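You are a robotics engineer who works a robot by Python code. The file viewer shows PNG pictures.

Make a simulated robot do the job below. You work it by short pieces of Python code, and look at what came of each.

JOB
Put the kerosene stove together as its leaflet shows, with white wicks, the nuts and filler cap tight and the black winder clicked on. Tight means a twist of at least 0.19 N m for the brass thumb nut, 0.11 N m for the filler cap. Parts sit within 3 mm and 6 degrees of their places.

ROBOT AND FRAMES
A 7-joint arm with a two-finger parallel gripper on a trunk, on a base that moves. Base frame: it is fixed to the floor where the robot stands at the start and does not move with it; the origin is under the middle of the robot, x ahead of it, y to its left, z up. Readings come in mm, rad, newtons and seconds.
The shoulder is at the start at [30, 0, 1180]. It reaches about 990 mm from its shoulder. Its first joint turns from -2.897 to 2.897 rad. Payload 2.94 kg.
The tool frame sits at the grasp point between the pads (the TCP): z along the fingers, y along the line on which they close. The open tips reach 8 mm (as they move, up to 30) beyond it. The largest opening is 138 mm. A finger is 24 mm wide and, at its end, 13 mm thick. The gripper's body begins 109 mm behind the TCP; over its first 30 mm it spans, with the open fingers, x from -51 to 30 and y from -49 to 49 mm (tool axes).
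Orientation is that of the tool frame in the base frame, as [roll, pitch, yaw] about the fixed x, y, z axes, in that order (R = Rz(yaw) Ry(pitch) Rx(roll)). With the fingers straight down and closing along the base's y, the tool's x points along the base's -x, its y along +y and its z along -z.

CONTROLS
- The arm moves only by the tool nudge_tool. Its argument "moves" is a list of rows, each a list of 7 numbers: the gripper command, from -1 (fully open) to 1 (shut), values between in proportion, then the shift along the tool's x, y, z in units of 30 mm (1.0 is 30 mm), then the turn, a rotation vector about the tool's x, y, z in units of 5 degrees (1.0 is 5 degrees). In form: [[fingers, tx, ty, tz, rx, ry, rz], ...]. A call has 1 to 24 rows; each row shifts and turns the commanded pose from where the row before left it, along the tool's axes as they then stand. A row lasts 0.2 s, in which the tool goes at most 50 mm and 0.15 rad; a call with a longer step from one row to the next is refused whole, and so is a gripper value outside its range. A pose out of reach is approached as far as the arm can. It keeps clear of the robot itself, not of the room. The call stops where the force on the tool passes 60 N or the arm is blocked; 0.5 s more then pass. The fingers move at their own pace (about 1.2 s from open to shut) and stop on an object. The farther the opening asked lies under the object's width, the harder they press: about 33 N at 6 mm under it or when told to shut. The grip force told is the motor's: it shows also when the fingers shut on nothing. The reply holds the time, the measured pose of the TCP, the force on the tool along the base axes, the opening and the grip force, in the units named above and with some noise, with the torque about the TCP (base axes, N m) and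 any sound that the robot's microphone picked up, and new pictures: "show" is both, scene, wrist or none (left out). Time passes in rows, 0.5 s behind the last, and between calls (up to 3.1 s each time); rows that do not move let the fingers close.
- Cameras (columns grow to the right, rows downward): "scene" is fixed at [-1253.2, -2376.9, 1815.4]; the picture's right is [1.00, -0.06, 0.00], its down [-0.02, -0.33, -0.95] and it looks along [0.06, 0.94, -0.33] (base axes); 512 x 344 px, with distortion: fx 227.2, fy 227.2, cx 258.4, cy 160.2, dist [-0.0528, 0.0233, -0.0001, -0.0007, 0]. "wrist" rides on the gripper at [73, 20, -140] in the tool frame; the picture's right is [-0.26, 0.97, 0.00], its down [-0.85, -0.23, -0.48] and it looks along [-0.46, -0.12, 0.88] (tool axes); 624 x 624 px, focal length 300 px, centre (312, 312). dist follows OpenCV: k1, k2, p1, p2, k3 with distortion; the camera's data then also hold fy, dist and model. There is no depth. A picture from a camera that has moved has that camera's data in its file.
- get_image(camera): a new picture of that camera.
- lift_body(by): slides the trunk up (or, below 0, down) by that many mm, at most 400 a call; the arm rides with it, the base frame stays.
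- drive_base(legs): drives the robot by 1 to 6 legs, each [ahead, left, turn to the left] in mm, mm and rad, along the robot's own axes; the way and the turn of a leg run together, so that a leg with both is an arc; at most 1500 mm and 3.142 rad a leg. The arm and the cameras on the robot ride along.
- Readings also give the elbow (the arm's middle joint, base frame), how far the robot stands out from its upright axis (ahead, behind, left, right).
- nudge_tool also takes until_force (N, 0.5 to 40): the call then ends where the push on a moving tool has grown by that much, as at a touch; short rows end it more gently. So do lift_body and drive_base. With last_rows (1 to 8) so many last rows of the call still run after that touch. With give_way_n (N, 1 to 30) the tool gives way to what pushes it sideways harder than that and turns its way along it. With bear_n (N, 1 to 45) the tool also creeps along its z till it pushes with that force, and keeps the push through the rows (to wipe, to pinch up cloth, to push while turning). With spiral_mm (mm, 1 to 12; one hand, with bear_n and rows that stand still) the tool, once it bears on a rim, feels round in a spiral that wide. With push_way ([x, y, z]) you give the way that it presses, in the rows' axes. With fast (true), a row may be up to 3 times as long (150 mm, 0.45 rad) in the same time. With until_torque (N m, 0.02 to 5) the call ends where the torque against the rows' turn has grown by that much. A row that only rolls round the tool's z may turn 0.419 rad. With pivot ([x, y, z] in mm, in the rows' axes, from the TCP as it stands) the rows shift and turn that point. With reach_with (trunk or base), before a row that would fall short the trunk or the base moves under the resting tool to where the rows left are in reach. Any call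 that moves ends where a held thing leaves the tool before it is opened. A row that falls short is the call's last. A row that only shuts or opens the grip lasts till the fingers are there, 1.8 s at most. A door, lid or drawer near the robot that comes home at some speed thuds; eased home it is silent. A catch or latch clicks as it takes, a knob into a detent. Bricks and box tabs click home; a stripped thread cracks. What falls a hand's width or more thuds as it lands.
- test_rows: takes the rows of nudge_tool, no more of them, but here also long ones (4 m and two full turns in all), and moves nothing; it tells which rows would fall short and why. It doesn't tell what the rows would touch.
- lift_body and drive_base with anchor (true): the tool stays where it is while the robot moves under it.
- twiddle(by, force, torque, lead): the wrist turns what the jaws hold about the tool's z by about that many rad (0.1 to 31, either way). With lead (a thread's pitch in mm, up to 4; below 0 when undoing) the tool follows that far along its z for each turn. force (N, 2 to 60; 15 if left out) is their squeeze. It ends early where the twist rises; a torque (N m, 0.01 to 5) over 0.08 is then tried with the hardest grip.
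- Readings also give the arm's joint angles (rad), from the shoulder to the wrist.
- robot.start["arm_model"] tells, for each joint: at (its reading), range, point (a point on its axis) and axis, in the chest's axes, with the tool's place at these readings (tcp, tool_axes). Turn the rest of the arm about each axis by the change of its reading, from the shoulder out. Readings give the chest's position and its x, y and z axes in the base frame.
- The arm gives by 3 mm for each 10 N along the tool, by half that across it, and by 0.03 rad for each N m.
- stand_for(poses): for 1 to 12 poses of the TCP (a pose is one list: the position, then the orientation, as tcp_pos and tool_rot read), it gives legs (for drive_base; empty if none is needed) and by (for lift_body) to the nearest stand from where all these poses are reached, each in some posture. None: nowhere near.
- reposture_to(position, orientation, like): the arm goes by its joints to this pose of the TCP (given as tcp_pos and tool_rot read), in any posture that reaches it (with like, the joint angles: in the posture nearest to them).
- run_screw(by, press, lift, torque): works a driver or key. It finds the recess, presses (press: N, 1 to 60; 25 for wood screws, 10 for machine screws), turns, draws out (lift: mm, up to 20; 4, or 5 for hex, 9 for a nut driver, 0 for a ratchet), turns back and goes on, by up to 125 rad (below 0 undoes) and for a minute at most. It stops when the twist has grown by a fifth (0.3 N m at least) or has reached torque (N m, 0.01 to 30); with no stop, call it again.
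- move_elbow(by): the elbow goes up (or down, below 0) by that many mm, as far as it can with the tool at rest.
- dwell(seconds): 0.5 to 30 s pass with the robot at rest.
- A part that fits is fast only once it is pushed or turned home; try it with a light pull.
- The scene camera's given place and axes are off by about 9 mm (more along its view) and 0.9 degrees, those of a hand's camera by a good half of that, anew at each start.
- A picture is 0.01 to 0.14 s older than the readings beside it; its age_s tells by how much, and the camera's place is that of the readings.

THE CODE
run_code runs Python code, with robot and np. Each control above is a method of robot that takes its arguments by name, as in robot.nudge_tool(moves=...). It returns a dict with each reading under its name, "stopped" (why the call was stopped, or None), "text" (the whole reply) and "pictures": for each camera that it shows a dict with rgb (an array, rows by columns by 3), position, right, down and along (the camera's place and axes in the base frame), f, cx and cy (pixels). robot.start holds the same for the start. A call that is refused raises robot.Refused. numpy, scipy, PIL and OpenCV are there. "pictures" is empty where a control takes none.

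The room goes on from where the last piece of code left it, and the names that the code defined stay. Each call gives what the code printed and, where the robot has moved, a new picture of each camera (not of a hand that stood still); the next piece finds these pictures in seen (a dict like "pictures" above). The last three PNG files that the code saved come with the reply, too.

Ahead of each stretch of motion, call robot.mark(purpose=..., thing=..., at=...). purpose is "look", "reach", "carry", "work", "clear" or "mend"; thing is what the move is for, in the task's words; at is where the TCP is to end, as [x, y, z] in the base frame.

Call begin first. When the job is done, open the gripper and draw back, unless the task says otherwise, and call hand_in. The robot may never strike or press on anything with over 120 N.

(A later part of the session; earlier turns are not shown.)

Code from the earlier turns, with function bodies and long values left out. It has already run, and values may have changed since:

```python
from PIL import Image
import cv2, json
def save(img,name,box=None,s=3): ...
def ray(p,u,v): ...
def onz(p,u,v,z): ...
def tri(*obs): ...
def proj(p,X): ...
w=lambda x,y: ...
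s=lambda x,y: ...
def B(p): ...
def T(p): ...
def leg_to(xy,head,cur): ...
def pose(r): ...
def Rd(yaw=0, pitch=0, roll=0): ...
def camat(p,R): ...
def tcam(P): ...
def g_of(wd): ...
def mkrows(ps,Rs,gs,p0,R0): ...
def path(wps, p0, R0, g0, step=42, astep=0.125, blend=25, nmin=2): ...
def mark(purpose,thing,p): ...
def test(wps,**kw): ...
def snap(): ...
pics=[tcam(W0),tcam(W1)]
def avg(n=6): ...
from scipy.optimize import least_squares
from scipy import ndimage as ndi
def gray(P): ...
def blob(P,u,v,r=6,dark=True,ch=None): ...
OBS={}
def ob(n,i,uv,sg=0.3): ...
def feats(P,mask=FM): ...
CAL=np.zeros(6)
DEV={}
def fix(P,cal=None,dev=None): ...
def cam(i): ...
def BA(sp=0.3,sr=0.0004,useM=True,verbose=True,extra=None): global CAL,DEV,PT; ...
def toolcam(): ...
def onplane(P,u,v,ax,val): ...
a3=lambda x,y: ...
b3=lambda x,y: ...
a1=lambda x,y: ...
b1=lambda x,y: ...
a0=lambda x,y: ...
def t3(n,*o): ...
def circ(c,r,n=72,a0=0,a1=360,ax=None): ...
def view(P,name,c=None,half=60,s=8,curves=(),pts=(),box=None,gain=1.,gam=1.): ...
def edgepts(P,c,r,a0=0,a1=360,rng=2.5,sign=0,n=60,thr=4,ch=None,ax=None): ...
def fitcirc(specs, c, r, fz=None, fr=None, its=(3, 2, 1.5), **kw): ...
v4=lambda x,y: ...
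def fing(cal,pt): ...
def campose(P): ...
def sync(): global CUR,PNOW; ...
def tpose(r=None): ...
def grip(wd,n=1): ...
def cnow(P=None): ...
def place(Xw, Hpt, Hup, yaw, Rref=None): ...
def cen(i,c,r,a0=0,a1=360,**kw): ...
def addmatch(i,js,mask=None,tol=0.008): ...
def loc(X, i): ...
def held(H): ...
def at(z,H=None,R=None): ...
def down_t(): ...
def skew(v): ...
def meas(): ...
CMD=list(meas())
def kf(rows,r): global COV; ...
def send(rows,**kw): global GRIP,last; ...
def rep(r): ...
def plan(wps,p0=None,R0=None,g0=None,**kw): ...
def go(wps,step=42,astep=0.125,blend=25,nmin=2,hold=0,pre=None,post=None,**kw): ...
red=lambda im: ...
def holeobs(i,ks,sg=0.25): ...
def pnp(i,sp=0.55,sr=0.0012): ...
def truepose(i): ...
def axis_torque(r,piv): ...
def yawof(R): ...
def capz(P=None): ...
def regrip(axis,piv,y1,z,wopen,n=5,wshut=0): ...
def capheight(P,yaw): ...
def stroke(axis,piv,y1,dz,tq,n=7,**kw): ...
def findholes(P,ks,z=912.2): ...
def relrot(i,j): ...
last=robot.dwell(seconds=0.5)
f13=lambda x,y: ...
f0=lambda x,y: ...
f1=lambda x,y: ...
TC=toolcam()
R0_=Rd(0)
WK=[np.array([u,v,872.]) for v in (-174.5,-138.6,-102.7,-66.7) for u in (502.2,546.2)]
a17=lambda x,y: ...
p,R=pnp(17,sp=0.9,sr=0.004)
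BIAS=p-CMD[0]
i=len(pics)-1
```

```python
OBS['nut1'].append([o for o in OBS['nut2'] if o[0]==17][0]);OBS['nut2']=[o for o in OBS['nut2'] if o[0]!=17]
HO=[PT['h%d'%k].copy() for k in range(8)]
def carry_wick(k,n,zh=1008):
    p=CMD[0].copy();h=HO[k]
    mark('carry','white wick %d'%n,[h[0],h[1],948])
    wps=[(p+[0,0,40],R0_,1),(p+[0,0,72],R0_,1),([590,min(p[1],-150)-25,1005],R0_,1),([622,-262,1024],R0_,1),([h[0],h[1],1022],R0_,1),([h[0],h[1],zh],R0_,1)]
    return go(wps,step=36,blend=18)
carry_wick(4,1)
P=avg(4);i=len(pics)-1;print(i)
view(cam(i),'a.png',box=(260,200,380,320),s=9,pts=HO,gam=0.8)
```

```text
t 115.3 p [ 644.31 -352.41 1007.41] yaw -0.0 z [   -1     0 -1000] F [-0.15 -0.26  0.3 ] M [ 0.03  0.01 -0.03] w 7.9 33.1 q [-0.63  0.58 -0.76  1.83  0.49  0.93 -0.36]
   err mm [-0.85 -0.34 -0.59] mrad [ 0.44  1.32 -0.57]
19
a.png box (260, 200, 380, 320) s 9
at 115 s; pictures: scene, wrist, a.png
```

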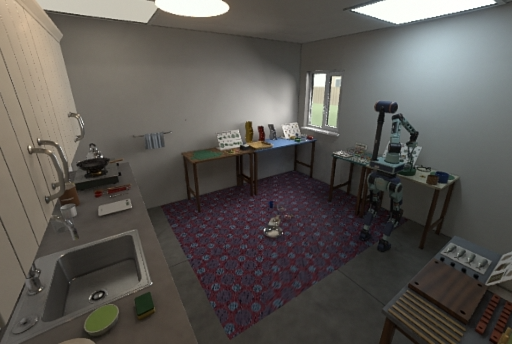

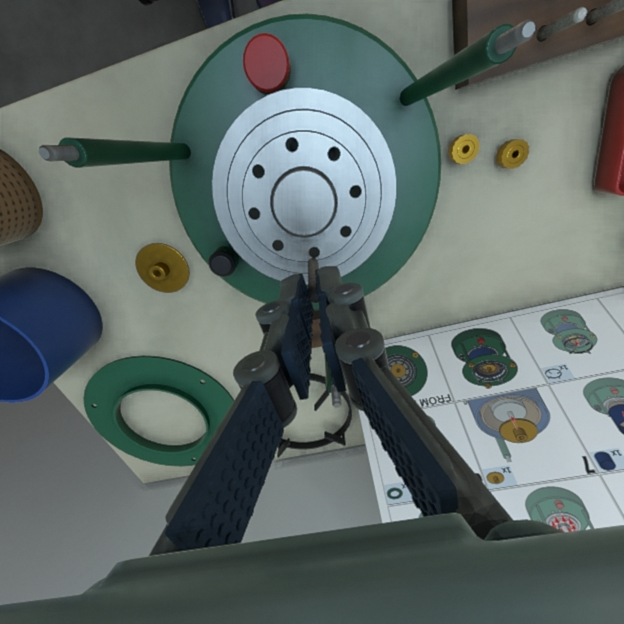

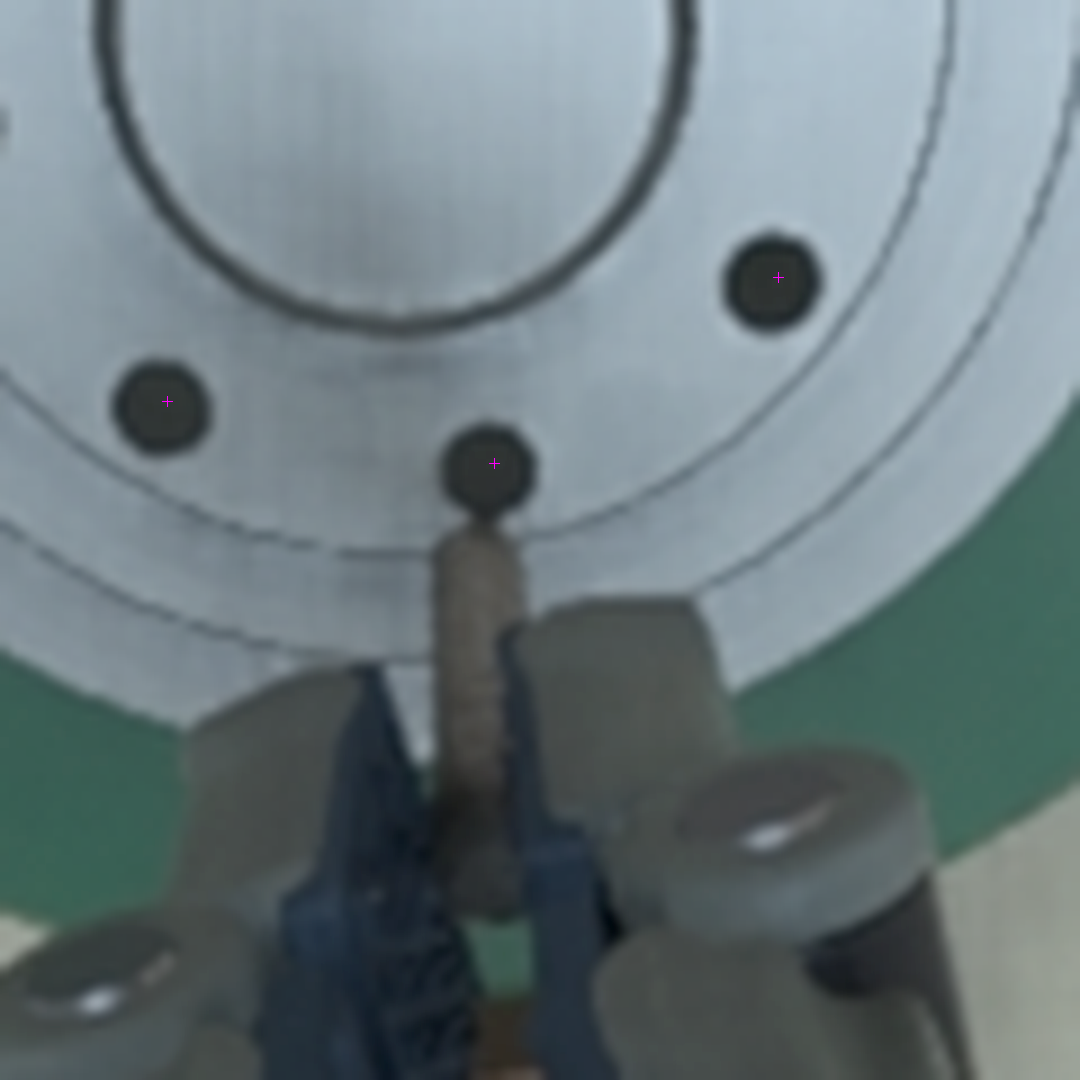

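```python
holeobs(19,(0,1,2,3,5,6,7),0.15)
ob('h4',19,cen(19,PT['h4'],4.3,40,320,sign=1),0.2)
ob('sprdisc',19,cen(19,PT['sprdisc'],31.1),0.3)
for n in ('nut1','nut2'):
    uv,_=blob(pics[19],*proj(cam(19),PT[n]),6,ch=pics[19]['rgb'][...,0].astype(float));ob(n,19,uv,0.3)
addmatch(19,[3,13])
X=BA(sp=0.7,sr=0.003,extra=fing,verbose=False);TC=toolcam()
HO=np.array([PT['h%d'%k] for k in range(8)]);print(HO,HO.mean(0),np.hypot(*(HO-HO.mean(0))[:,:2].T),DEV[19])
p,R=truepose(19);print('true',p,R[:,2],'cmd',CMD[0])
def wick_end(P):
    # silhouette of the held wick in tool-camera rows; returns centre line and end row
    g=P['rgb'].astype(float);b=g[...,2]
    out=[]
    for v in range(255,272):
        row=b[v,303:324];out.append((v,np.round(row).astype(int)))
    return out
for v,row in wick_end(pics[19]): print(v,row)
for zt in (60,65,70,75,80): print(zt,proj(TC,[0,0,zt]),proj(TC,[3,0,zt]))
```

```text
circle [ 645.67 -352.74  913.63] r 4.32 n [60] med px 0.01
circle [ 649.2  -539.92  807.47] r 31.55 n [60] med px 0.20
match 19 3 93
match 19 13 10
cal mrad/mm [-5.55 -4.61  3.24 -0.85  1.53  4.38] +- [1.47 1.58 1.56 0.34 1.05 1.41] median px 0.12164514287048003
[[ 569.4  -346.8   913.5 ]
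 [ 582.32 -320.67  913.79]
 [ 609.94 -311.48  914.04]
 [ 635.97 -324.42  913.98]
 [ 645.3  -352.01  913.79]
 [ 632.33 -377.95  913.8 ]
 [ 604.72 -387.23  913.92]
 [ 578.68 -374.34  913.61]] [ 607.33 -349.36  913.8 ] [38.01 38.06 37.98 37.98 38.06 37.98 37.96 38.01] [ 0.    0.    0.   -0.13  0.51 -0.03]
true [ 644.92 -352.28 1007.6 ] [-0.  0. -1.] cmd [ 644.97 -352.2  1007.83]
255 [113 109 110 111 106  99  78  50  32  30  31  32  32  30  38  78 124 143 144 148 150]
256 [114 112 114 114 110 105 103  85  60  36  28  29  34  54  76 110 140 144 142 146 150]
257 [117 114 115 116 113 108 111 107  90  50  31  33  58 100 118 125 140 142 139 142 140]
258 [116 110 111 112 108 104 102  91  70  45  37  42  73 113 124 118 124 127 122 118 110]
259 [116 112 113 115 112  99  76  63  56  45  41  42  58  86 102 103 105 106 108 114 123]
260 [112 110 110 113 107  78  54  55  58  54  53  50  52  64  80 104 122 126 128 130 132]
261 [ 88  87  89  90  81  55  50  55  55  57  58  56  56  59  80 115 127 126 127 128 128]
262 [ 96  96 100  99  82  53  48  52  56  60  60  58  58  59  75 110 123 124 125 129 130]
263 [102 102 107 109  95  58  48  54  58  61  62  60  59  61  69  96 121 127 128 129 131]
264 [100 101 105 108  94  58  48  53  58  63  66  62  58  61  70  95 122 128 129 130 132]
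265 [101 102 106 108  90  54  47  54  57  62  66  64  60  60  70  96 124 128 132 131 133]
266 [102 104 107 106  89  55  49  56  58  60  63  62  61  63  66  92 123 126 124 119 110]
267 [107 106 110 111  96  60  51  57  57  60  62  61  59  64  68  89 118 108  87  76  71]
268 [110 110 114 114 100  62  52  57  56  60  66  62  60  62  64  73  90  76  60  56  56]
269 [114 113 115 115  97  60  50  53  54  58  66  64  57  50  46  56  63  58  58  57  56]
270 [115 114 116 116 102  63  50  54  54  58  65  64  48  38  45  56  57  57  59  58  58]
271 [114 113 115 115 102  63  50  53  54  59  64  62  43  40  53  58  58  58  60  60  60]
60 [314.22 266.55] [313.08 262.56]
65 [314.19 264.1 ] [313.07 260.18]
70 [314.16 261.75] [313.06 257.89]
75 [314.14 259.49] [313.06 255.69]
80 [314.11 257.31] [313.05 253.58]
at 115 s; pictures: none, as the robot has not moved
```

```python
c=CMD[0]+[0.4,1.3,0]
r=go([([c[0],c[1],992],R0_,1),([c[0],c[1],945],R0_,1)],step=7,blend=2,until_force=2.5)
P=avg(3);i=len(pics)-1;print(i)
view(cam(i),'a.png',box=(260,220,380,340),s=9,pts=HO,gam=0.8)
```

```text
t 117.6 p [ 645.81 -349.97  971.73] yaw -0.1 z [   -2     1 -1000] F [ 0.36 -0.78 -0.8 ] M [0.02 0.03 0.  ] w 7.9 33.0 q [-0.59  0.64 -0.7   1.85  0.54  0.85 -0.39]
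   >> stopped in row 8: the force on the tool changed by as much as was asked; the commanded pose now lies on the row's line, as far along as the tool got
20
a.png box (260, 220, 380, 340) s 9
at 118 s; pictures: scene, wrist, a.png
```

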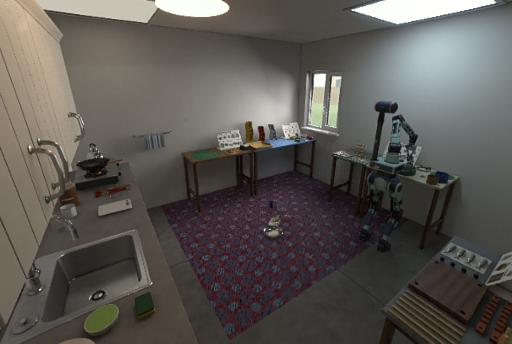

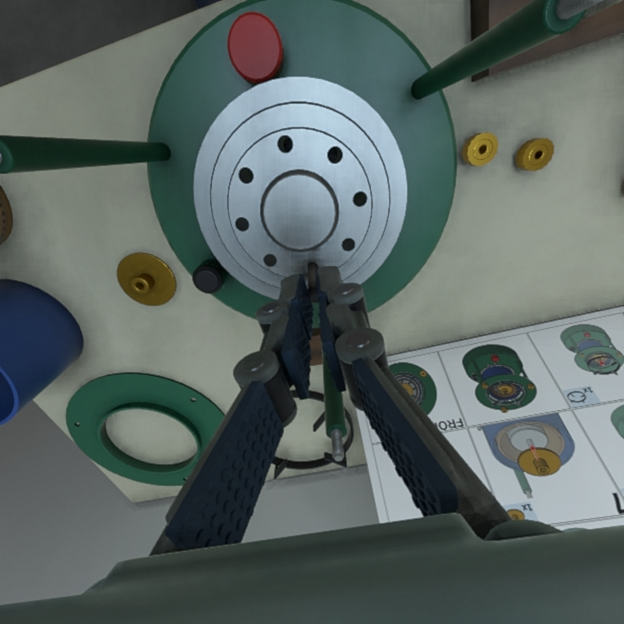

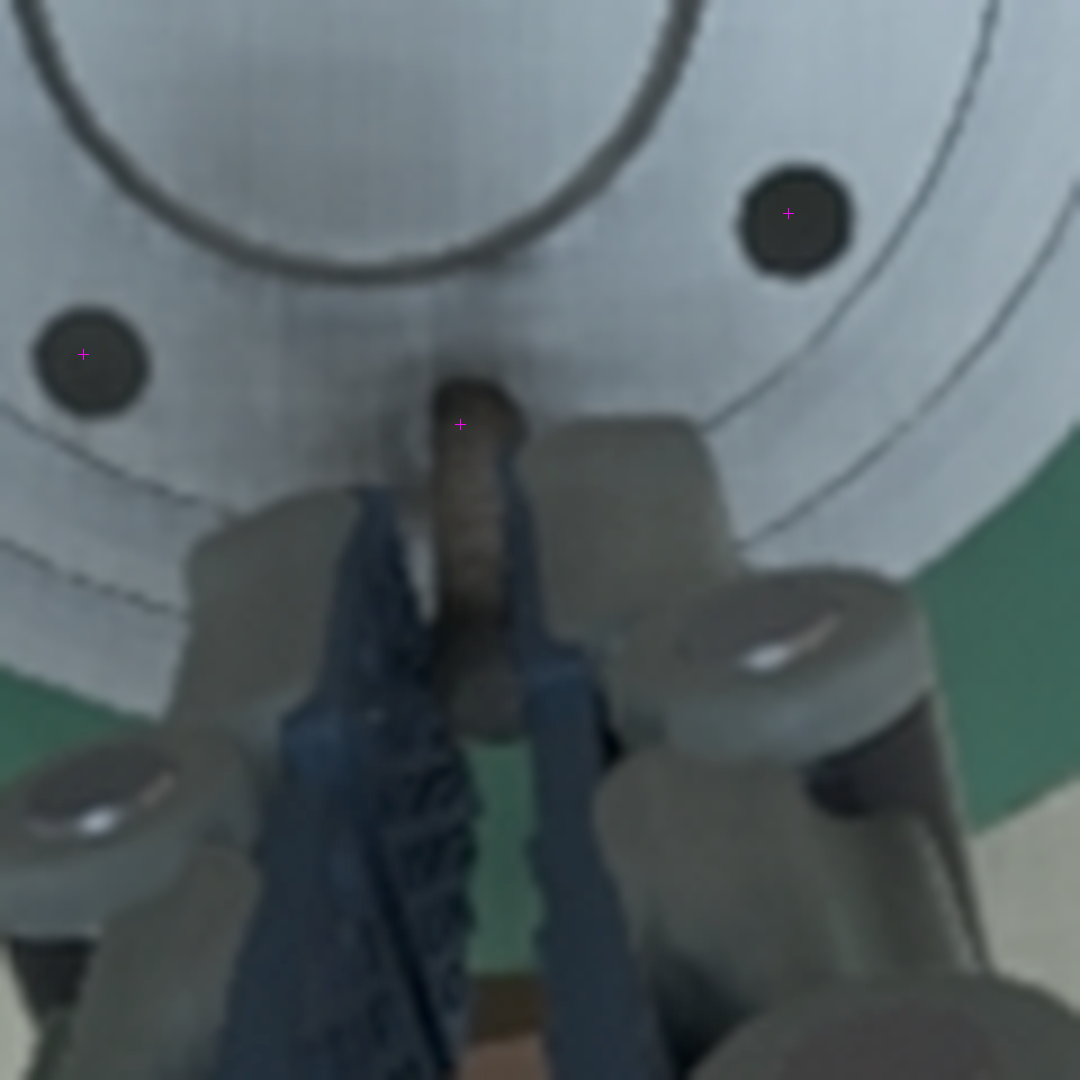

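```python
holeobs(20,(1,2,3,5,6,7),0.15);p,R=pnp(20,sp=0.8,sr=0.003);print('true',p,'cmd',CMD[0])
d=HO[4]-p;d[2]=0;c=CMD[0]+d*0.8;print(d)
r=go([([c[0],c[1],966],R0_,1),([c[0],c[1],945],R0_,1)],step=5,blend=2,until_force=5)
P=avg(3);i=len(pics)-1;print(i)
view(cam(i),'a.png',box=(260,220,380,340),s=9,pts=HO,gam=0.8)
```

```text
pnp 20 [-0.48  1.12 -0.63 -0.64 -0.23  0.19] res [-0.  -0.4 -0.  -0.  -0.1  0.4 -0.2 -0.   0.1  0.1  0.2  0.1]
true [ 645.31 -350.57  972.09] cmd [ 645.81 -349.97  971.73]
[-0.01 -1.44  0.  ]
t 119.4 p [ 645.56 -350.63  944.52] yaw -0.1 z [   -1     1 -1000] F [ 0.56  0.37 -0.1 ] M [ 0.01  0.04 -0.03] w 7.9 33.0 q [-0.56  0.68 -0.66  1.86  0.57  0.8  -0.41]
   err mm [-0.24  0.49 -0.48] mrad [ 0.87  1.14 -1.61]
21
a.png box (260, 220, 380, 340) s 9
at 119 s; pictures: scene, wrist, a.png
```

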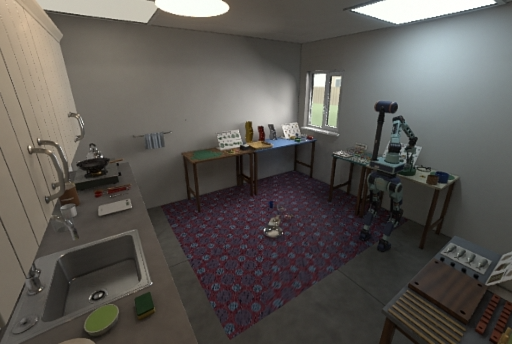

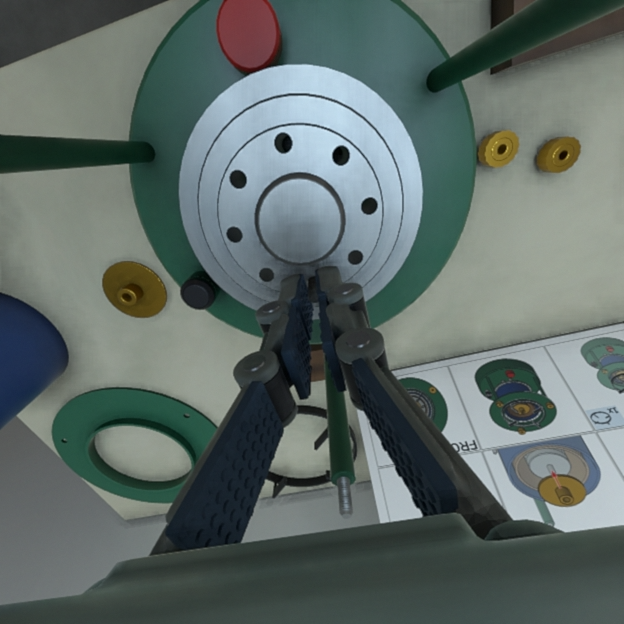

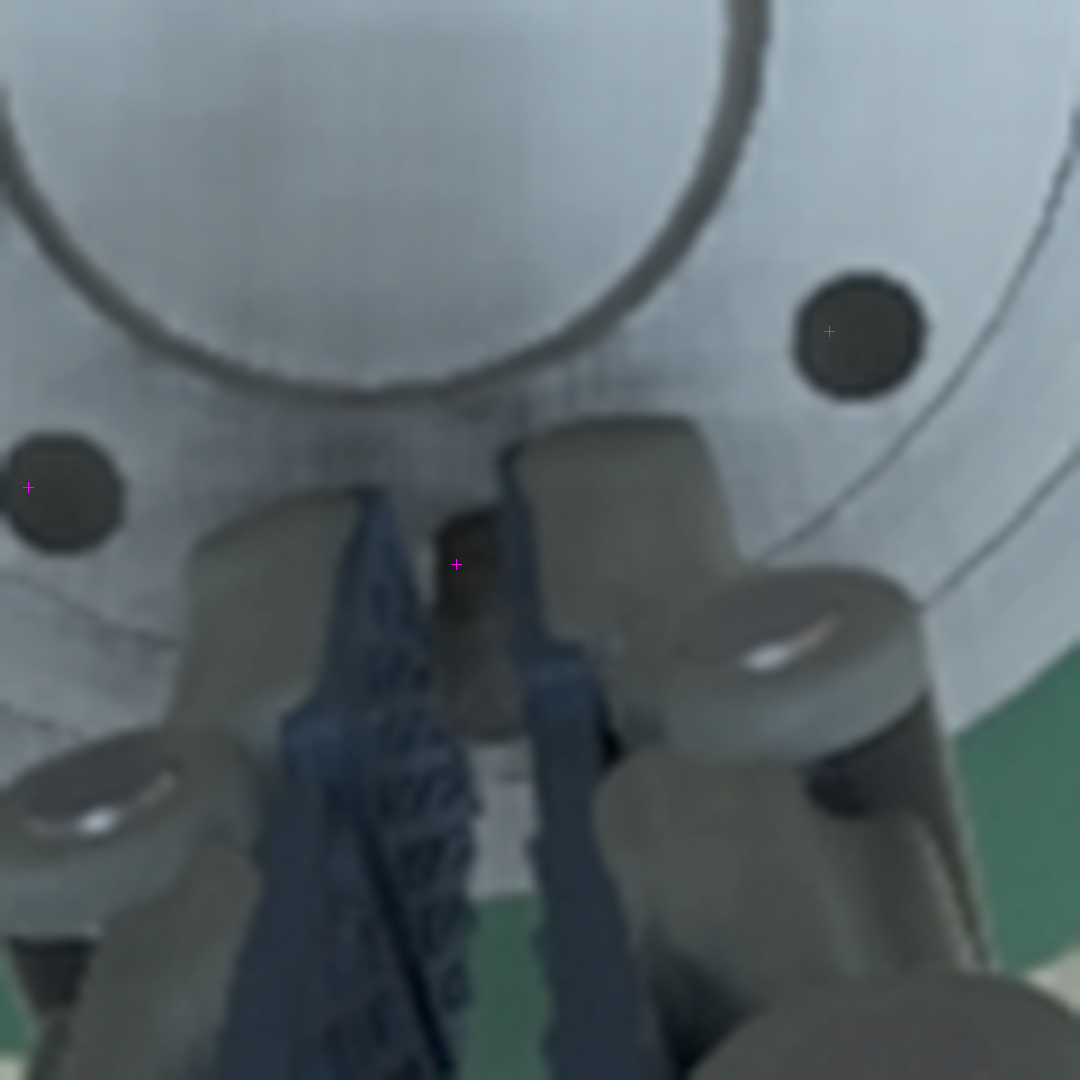

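```python
cb,rb=fitcirc([(cam(19),0,360),(cam(20),0,360)],[607.3,-349.4,922.5],23,sign=-1,its=(3,2,1.2))
c=CMD[0]
r=go([([c[0],c[1],935.5],R0_,1)],step=2.5,blend=2,until_force=3)
```

```text
circle [ 607.57 -349.48  919.61] r 21.87 n [60, 60] med px 0.07
t 120.9 p [ 644.69 -351.88  939.82] yaw -0.1 z [   -1     0 -1000] F [-0.97  0.33  0.6 ] M [ 0.    0.02 -0.03] w 7.9 33.0 q [-0.55  0.69 -0.65  1.87  0.58  0.79 -0.42]
   >> stopped in row 5: the force on the tool changed by as much as was asked; the commanded pose now lies on the row's line, as far along as the tool got
at 121 s; pictures: scene, wrist
```

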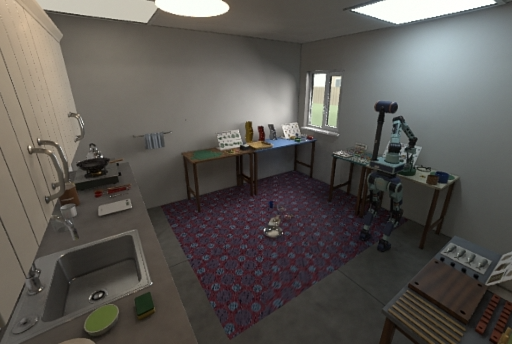

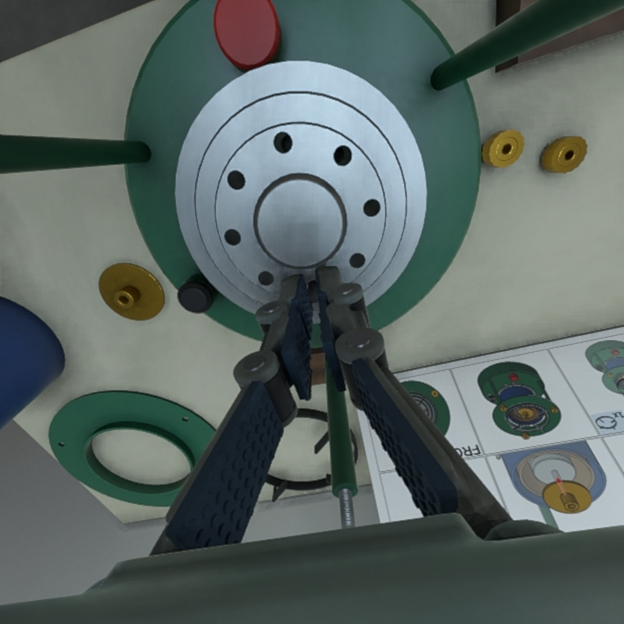

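```python
def to_rack(j):
    p=CMD[0].copy();wk=WK[j]
    mark('clear','white wick %d'%j,p+[0,0,30])
    rows=[[g_of(14),0,0,0,0,0,0]]
    wps=[(p+[0,0,24],R0_,g_of(14)),([622,-275,985],R0_,g_of(18)),([600,min(wk[1],-150)-30,965],R0_,g_of(18)),(wk+[4,-2,62],R0_,g_of(18)),(wk+[0,0,42],R0_,g_of(18))]
    ps,Rs,gs=path(wps,CMD[0],CMD[1],g_of(14),step=38,blend=18)
    rows+=mkrows(ps,Rs,gs,*CMD)
    send(rows[:1])
    mark('reach','white wick %d'%(j+1),wk+[0,0,11])
    send(rows[1:])
    P=avg(4);i=len(pics)-1;print('pic',i)
    return i
i=to_rack(1)
view(cam(i),'a.png',box=(250,190,470,370),s=5,pts=WK)
view(cam(i),'b.png',[607,-349,914],90,6,pts=[HO[4]+[0,0,13.6]])
```

```text
t 121.5 p [ 645.67 -350.02  939.93] yaw -0.1 z [   -2     1 -1000] F [0.26 0.66 0.4 ] M [ 0.02  0.04 -0.02] w 13.4 0.1 q [-0.55  0.69 -0.65  1.86  0.58  0.79 -0.42]
   >> mean force: [-0.64, 0.2, 0.09]
   err mm [0.97 1.85 0.11] mrad [ 0.53  1.8  -1.36]
t 123.7 p [ 545.22 -174.56  912.7 ] yaw -0.1 z [    0    -2 -1000] F [-0.63 -0.1  -0.3 ] M [-0.   -0.01 -0.02] w 18.8 0.1 q [-0.98  0.64 -0.59  2.05  0.6   0.63 -0.03]
   err mm [-1.5  -1.03 -1.4 ] mrad [-2.02 -0.73 -1.46]
pic 22
a.png box (250, 190, 470, 370) s 5
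b.png box (2, 354, 182, 534) s 6
at 124 s; pictures: scene, wrist, a.png, b.png
```

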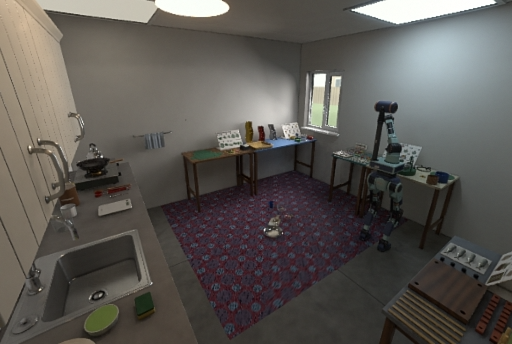

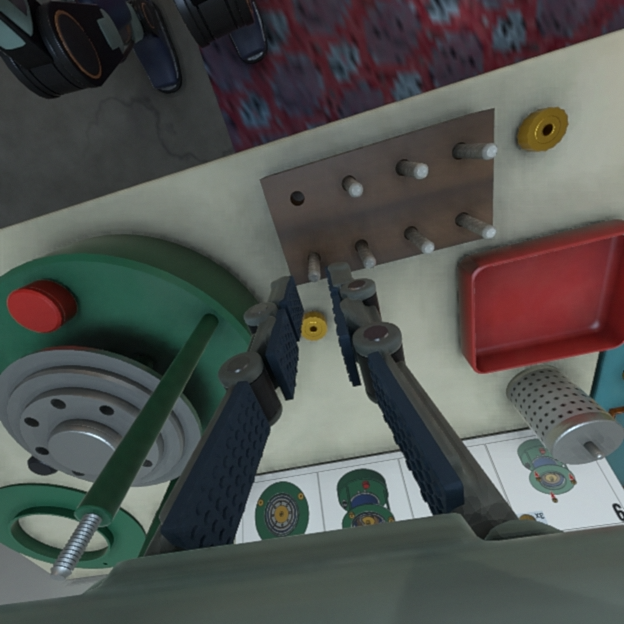

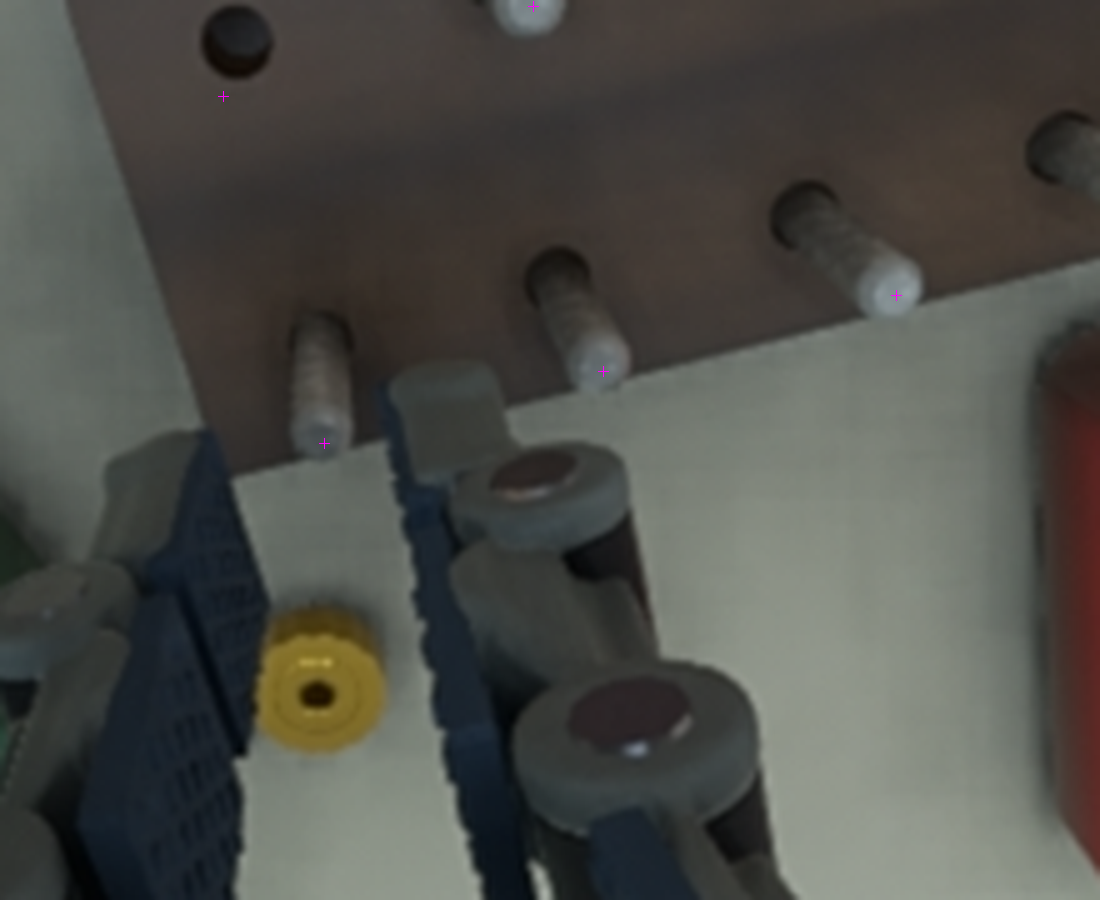

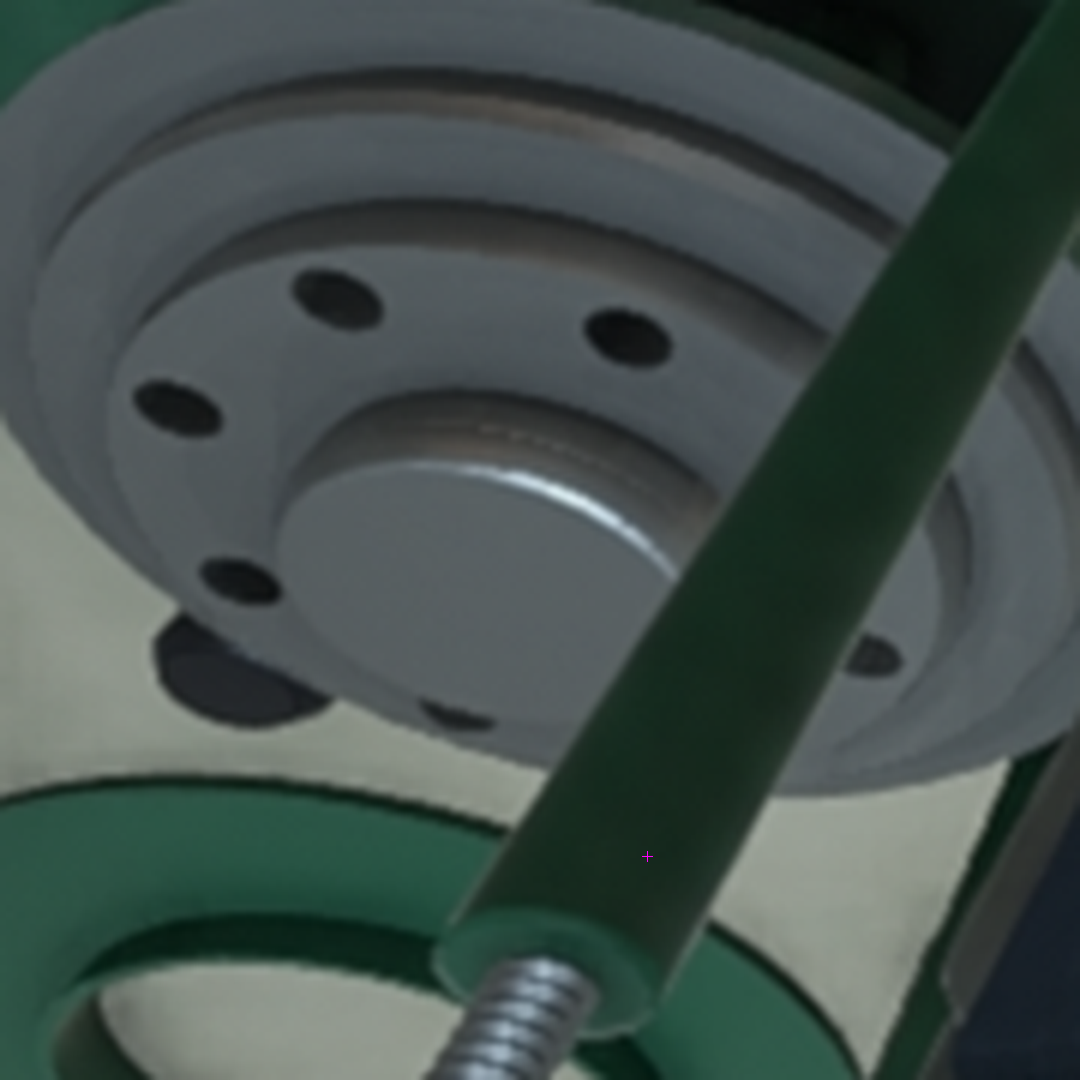

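```python
FM18=np.zeros((624,624),np.uint8)
cv2.fillPoly(FM18,[np.array([[130,570],[210,365],[240,300],[268,272],[300,266],[312,305],[306,400],[255,560]]),np.array([[319,258],[356,254],[384,282],[410,335],[530,530],[440,530],[340,390],[322,310]])],255)
def free(q,m=FM18,r=7):
    return 12<q[0]<612 and 12<q[1]<500 and m[int(q[1])-r:int(q[1])+r+1,int(q[0])-r:int(q[0])+r+1].max()==0
for j,wk in enumerate(WK): PT0=globals().setdefault('PT0',{});PT0['wt%d'%j]=wk.copy();PT0['wh%d'%j]=wk-[0,0,37.5]
def pnp2(i,O,sp=0.9,sr=0.003):
    sc=np.array([.001]*3+[1]*3)
    def res(y):
        x=y*sc;P=fix(pics[i],CAL,x)
        return np.concatenate([(proj(P,X)-uv)/s for X,uv,s in O]+[x[:3]/sr,x[3:]/sp])
    s_=least_squares(res,np.zeros(6),loss='cauchy',f_scale=1.5);DEV[i]=s_.x*sc
    print('pnp',i,s_.x,'res',np.round(s_.fun[:2*len(O)],1))
    return truepose(i)
def rackfix(i,j):
    P=fix(pics[i]);O=[]
    for m,wk in enumerate(WK):
        if abs(wk[1]-WK[j][1])>80: continue
        X=wk if m>=j else wk-[0,0,37.5];q=proj(P,X)
        if m>=j and m!=j and free(q): O.append((X,blob(P,*q,9.5,dark=False)[0],0.6))
        if m<j and free(q): O.append((X,blob(P,*q,10.5)[0],0.4))
    return pnp2(i,O)
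def grab_wick(i,j):
    p,R=rackfix(i,j);b=p-CMD[0];print('true',p,'bias',b)
    go([(WK[j]-b*[0.8,0.8,0.5]+[0,0,12],R0_,g_of(18))],step=14,post=0)
    P=avg(2);return len(pics)-1
i=grab_wick(22,1)
view(cam(22),'a.png',box=(250,150,470,330),s=4,pts=WK)
carry_wick(3,2,1003)
P=avg(4);i=len(pics)-1;print(i)
view(cam(i),'b.png',box=(230,160,380,310),s=7,pts=list(HO)+[HO[4]+[0,0,13.6]],gam=0.8)
```

```text
pnp 22 [ 0.23 -0.41  0.28  0.46  0.08 -0.54] res [ 0.3 -0.  -0.2  0.7  0.2  0.1 -0.4 -2.3]
true [ 545.7  -174.45  911.88] bias [-0.47 -0.53 -1.65]
t 125.5 p [ 547.12 -173.93  884.79] yaw -0.0 z [   -2     0 -1000] F [-0.53  0.08 -0.1 ] M [-0.03  0.01 -0.02] w 8.1 32.5 q [-0.93  0.69 -0.53  2.05  0.65  0.57 -0.07]
   err mm [ 0.54  0.14 -0.04] mrad [-0.1   1.83 -0.29]
a.png box (250, 150, 470, 330) s 4
t 128.0 p [ 637.94 -324.68 1002.89] yaw -0.1 z [    2     0 -1000] F [ 0.16  1.29 -0.6 ] M [ 0.02 -0.01  0.  ] w 8.1 33.0 q [-0.69  0.57 -0.74  1.86  0.48  0.9  -0.29]
   err mm [ 1.97 -0.26 -0.11] mrad [ 0.33 -2.3  -1.29]
24
b.png box (230, 160, 380, 310) s 7
at 128 s; pictures: scene, wrist, a.png, b.png
```

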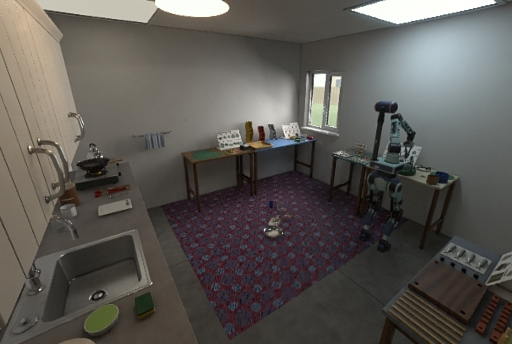

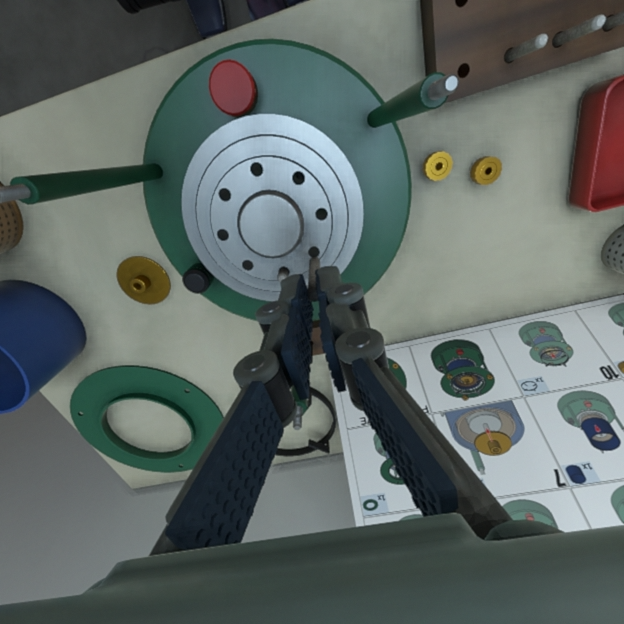

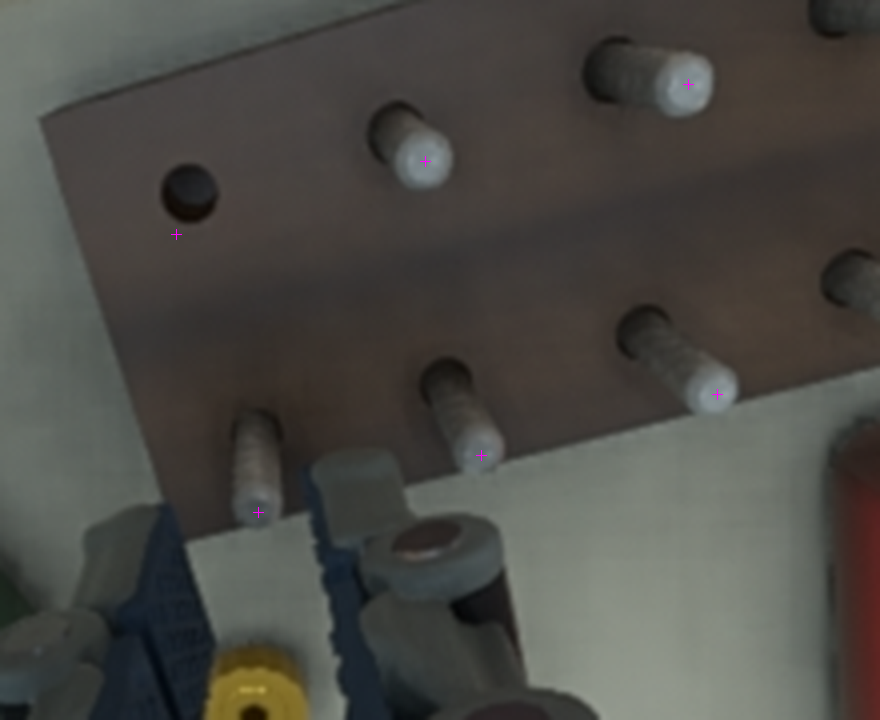

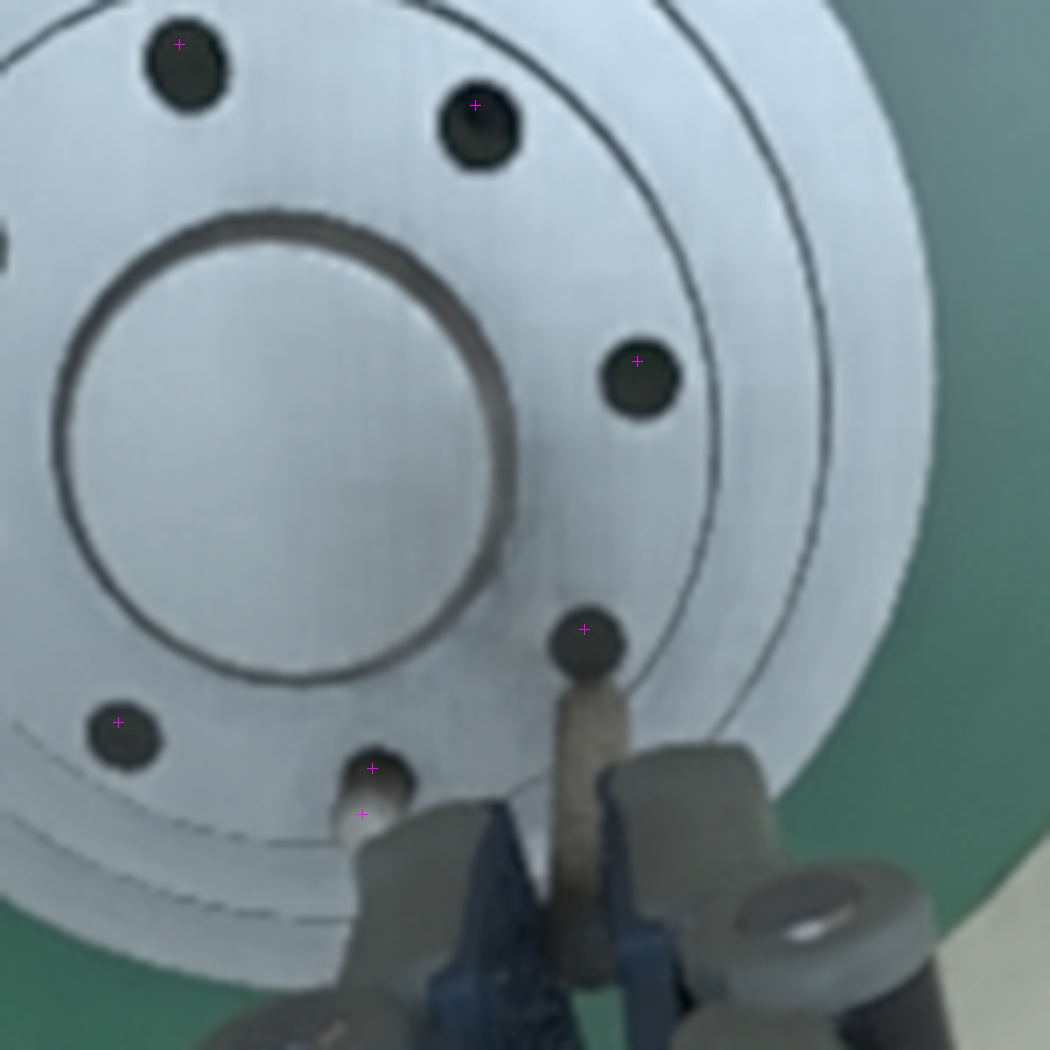

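```python
FM8=np.zeros((624,624),np.uint8)
cv2.fillPoly(FM8,[np.array([[140,560],[232,360],[255,305],[280,277],[305,270],[306,250],[321,250],[322,264],[340,263],[366,285],[386,335],[520,530]])],255)
FILLED={4}
def wick_y(P):
    g=P['rgb'].astype(float)[...,2];cs=[]
    for v in (261,262,263,264):
        row=g[v,302:326];xs=np.arange(302,326)+.5;xf=np.linspace(303,324,421);f=ndi.map_coordinates(row,[xf-302.5],order=3);d=np.gradient(f)
        l=xf[np.argmin(np.where(xf<313,d,0))];r=xf[np.argmax(np.where(xf>314,d,0))];cs.append(((l+r)/2,v+.5,r-l))
    cs=np.array(cs);c=np.median(cs,0);X=onplane(TC,c[0],c[1],0,0.);print('wick centre',c,'tool',X);return X
def stovefix(i,k):
    P=fix(pics[i]);O=[]
    for m in range(8):
        q=proj(P,HO[m])
        if m not in FILLED and m!=k and free(q,FM8,8):
            rr=4.4*299.6/((HO[m]-P['position'])@P['along']);O.append((HO[m],blob(P,*q,rr*1.15+3)[0],0.2))
    if len(O)<3:
        c_,r_=fitcirc([(P,0,360)],[607.4,-349.4,BOSSZ],BOSSR,fz=BOSSZ,fr=BOSSR,sign=-1,its=(4,2,1.2));O.append((np.array([*BOSSC,BOSSZ]),proj(P,c_),0.15))
    return pnp2(i,O)
BOSSZ=922.5;cb,BOSSR=fitcirc([(cam(19),0,360)],[607.3,-349.4,BOSSZ],21.7,fz=BOSSZ,sign=-1,its=(2,1.2));BOSSC=cb[:2]
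def insert(i,k,zend=939,dx=0.):
    p,R=stovefix(i,k);e=wick_y(pics[i]);e[0]=dx;print('true',p,'bias',p-CMD[0])
    off=(R@e)[:2]
    d0=HO[k][:2]-(p[:2]+off);d1=HO[k][:2]-(p[:2]+(R@[0,0,25])[:2]);print('corr',d0,d1)
    c=CMD[0][:2];bz=(p-CMD[0])[2]*0.5
    r=go([([*(c+d0),992-bz],R0_,1),([*(c+d0),980-bz],R0_,1),([*(c+(d0+2*d1)/3),964-bz],R0_,1),([*(c+d1),zend-bz],R0_,1)],step=6,blend=2,until_force=5)
    return r
r=insert(24,3)
```

```text
circle [ 607.13 -349.28  922.5 ] r 21.62 n [60] med px 0.07
pnp 24 [-0.06  1.58  0.78 -1.63  0.14  0.67] res [-0.4 -0.1  0.3 -0.3 -0.1  0.1  0.3  0.3 -0.1  0.1  0.  -0.1]
wick centre [314.62 263.    10.68] tool [ 0.    0.33 67.06]
true [ 636.95 -324.58 1003.25] bias [ 0.5  -0.1   0.28]
corr [-1.05 -0.16] [-1.    0.16]
t 131.3 p [ 635.46 -324.97  944.12] yaw -0.0 z [    3     0 -1000] F [0.11 0.4  0.8 ] M [0.   0.01 0.04] w 8.1 32.5 q [-0.62  0.66 -0.65  1.9   0.56  0.77 -0.35]
   >> stopped in row 12: the force on the tool changed by as much as was asked; the commanded pose now lies on the row's line, as far along as the tool got
at 131 s; pictures: scene, wrist
```

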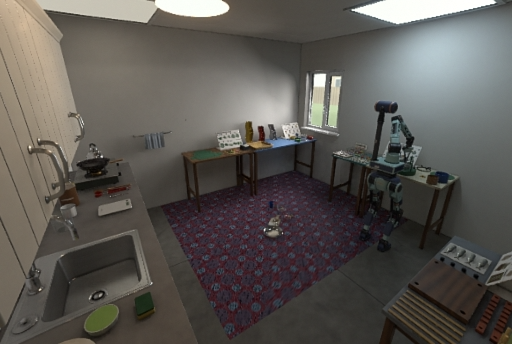

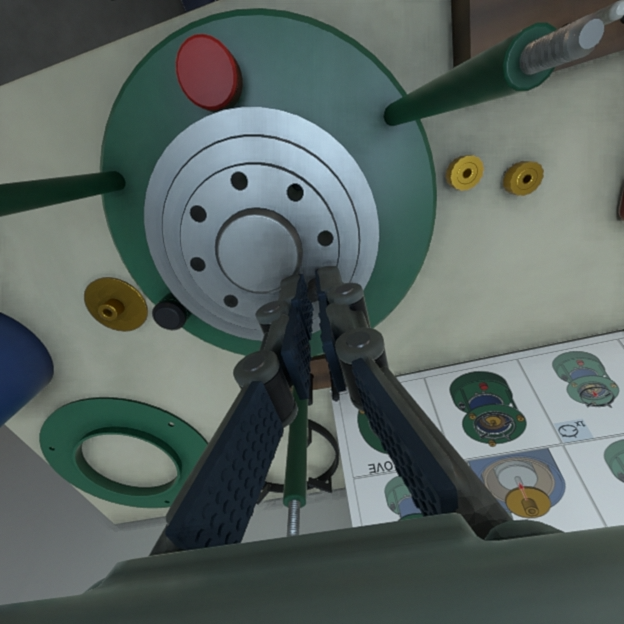

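```python
FILLED.add(3)
def cycle(j,k,zend):
    i=to_rack(j);grab_wick(i,j)
    assert 6.5<last['grip_width']<9.2
    carry_wick(k,j+1,1003);P=avg(4);i2=len(pics)-1
    p,R=stovefix(i2,k);assert np.abs(p-CMD[0]).max()<3.5
    a=view(cam(i),None,box=(250,150,470,330),s=3,pts=WK);b=view(cam(i2),None,box=(222,160,402,340),s=3,pts=list(HO),gam=0.8)
    Image.fromarray(np.hstack([a,b])).save('w%d.png'%j)
    r=insert(i2,k,zend);FILLED.add(k);return meas()[0][2]
print(cycle(2,5,945.5))
```

```text
t 131.8 p [ 634.45 -324.56  944.75] yaw -0.0 z [    2     0 -1000] F [-0.17  0.91  2.  ] M [-0.02  0.03  0.  ] w 13.6 0.0 q [-0.62  0.66 -0.65  1.9   0.56  0.77 -0.35]
   >> mean force: [-0.04, 0.7, 1.55]
   err mm [-1.    0.4   0.62] mrad [ 0.22 -2.47 -0.24]
t 134.4 p [ 501.88 -136.88  913.57] yaw -0.1 z [    2     1 -1000] F [-0.67  0.04  0.2 ] M [ 0.03 -0.01 -0.02] w 18.1 0.0 q [-1.13  0.6  -0.6   2.12  0.61  0.59  0.09]
   err mm [ 0.18  1.51 -0.71] mrad [ 0.56 -1.65 -0.94]
pic 25
pnp 25 [-1.7   0.82 -0.01 -0.24 -1.93 -0.42] res [-0.7  0.1  0.3 -0.3]
true [ 501.24 -138.97  913.38] bias [-0.57 -1.14 -0.62]
t 136.2 p [ 502.63 -139.33  883.92] yaw -0.0 z [    2    -1 -1000] F [ 0.2   1.15 -0.3 ] M [ 0.01  0.03 -0.03] w 7.9 33.0 q [-1.07  0.66 -0.53  2.12  0.66  0.53  0.04]
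   err mm [-0.03 -1.65 -0.39] mrad [-0.61 -2.34 -0.73]
t 139.2 p [ 632.75 -378.09 1002.15] yaw 0.0 z [    1     1 -1000] F [-0.01 -0.22  0.5 ] M [ 0.01  0.03 -0.01] w 7.9 33.1 q [-0.57  0.56 -0.74  1.88  0.48  0.89 -0.41]
   err mm [ 0.42 -0.13 -0.85] mrad [ 0.95 -0.53  0.25]
pnp 27 [ 0.22 -0.45 -0.98  0.08 -0.21  0.61] res [-0.9  0.1  0.4 -0.1  0.3  0.5 -0.  -0.6 -0.   0.2]
pnp 27 [ 0.22 -0.45 -0.98  0.08 -0.21  0.61] res [-0.9  0.1  0.4 -0.1  0.3  0.5 -0.  -0.6 -0.   0.2]
wick centre [315.14 263.    10.68] tool [ 0.    0.71 66.78]
true [ 632.45 -378.49 1002.84] bias [-0.   -0.49  0.08]
corr [-0.15 -0.2 ] [-0.13  0.52]
t 142.2 p [ 631.9  -378.83  945.5 ] yaw 0.0 z [    0     0 -1000] F [ 0.16 -0.32  0.6 ] M [-0.05  0.01  0.  ] w 7.9 32.8 q [-0.53  0.66 -0.68  1.91  0.58  0.78 -0.48]
   err mm [-0.42 -1.36  0.04] mrad [ 0.19 -0.32  0.08]
945.4992990743547
at 142 s; pictures: scene, wrist, w2.png
```

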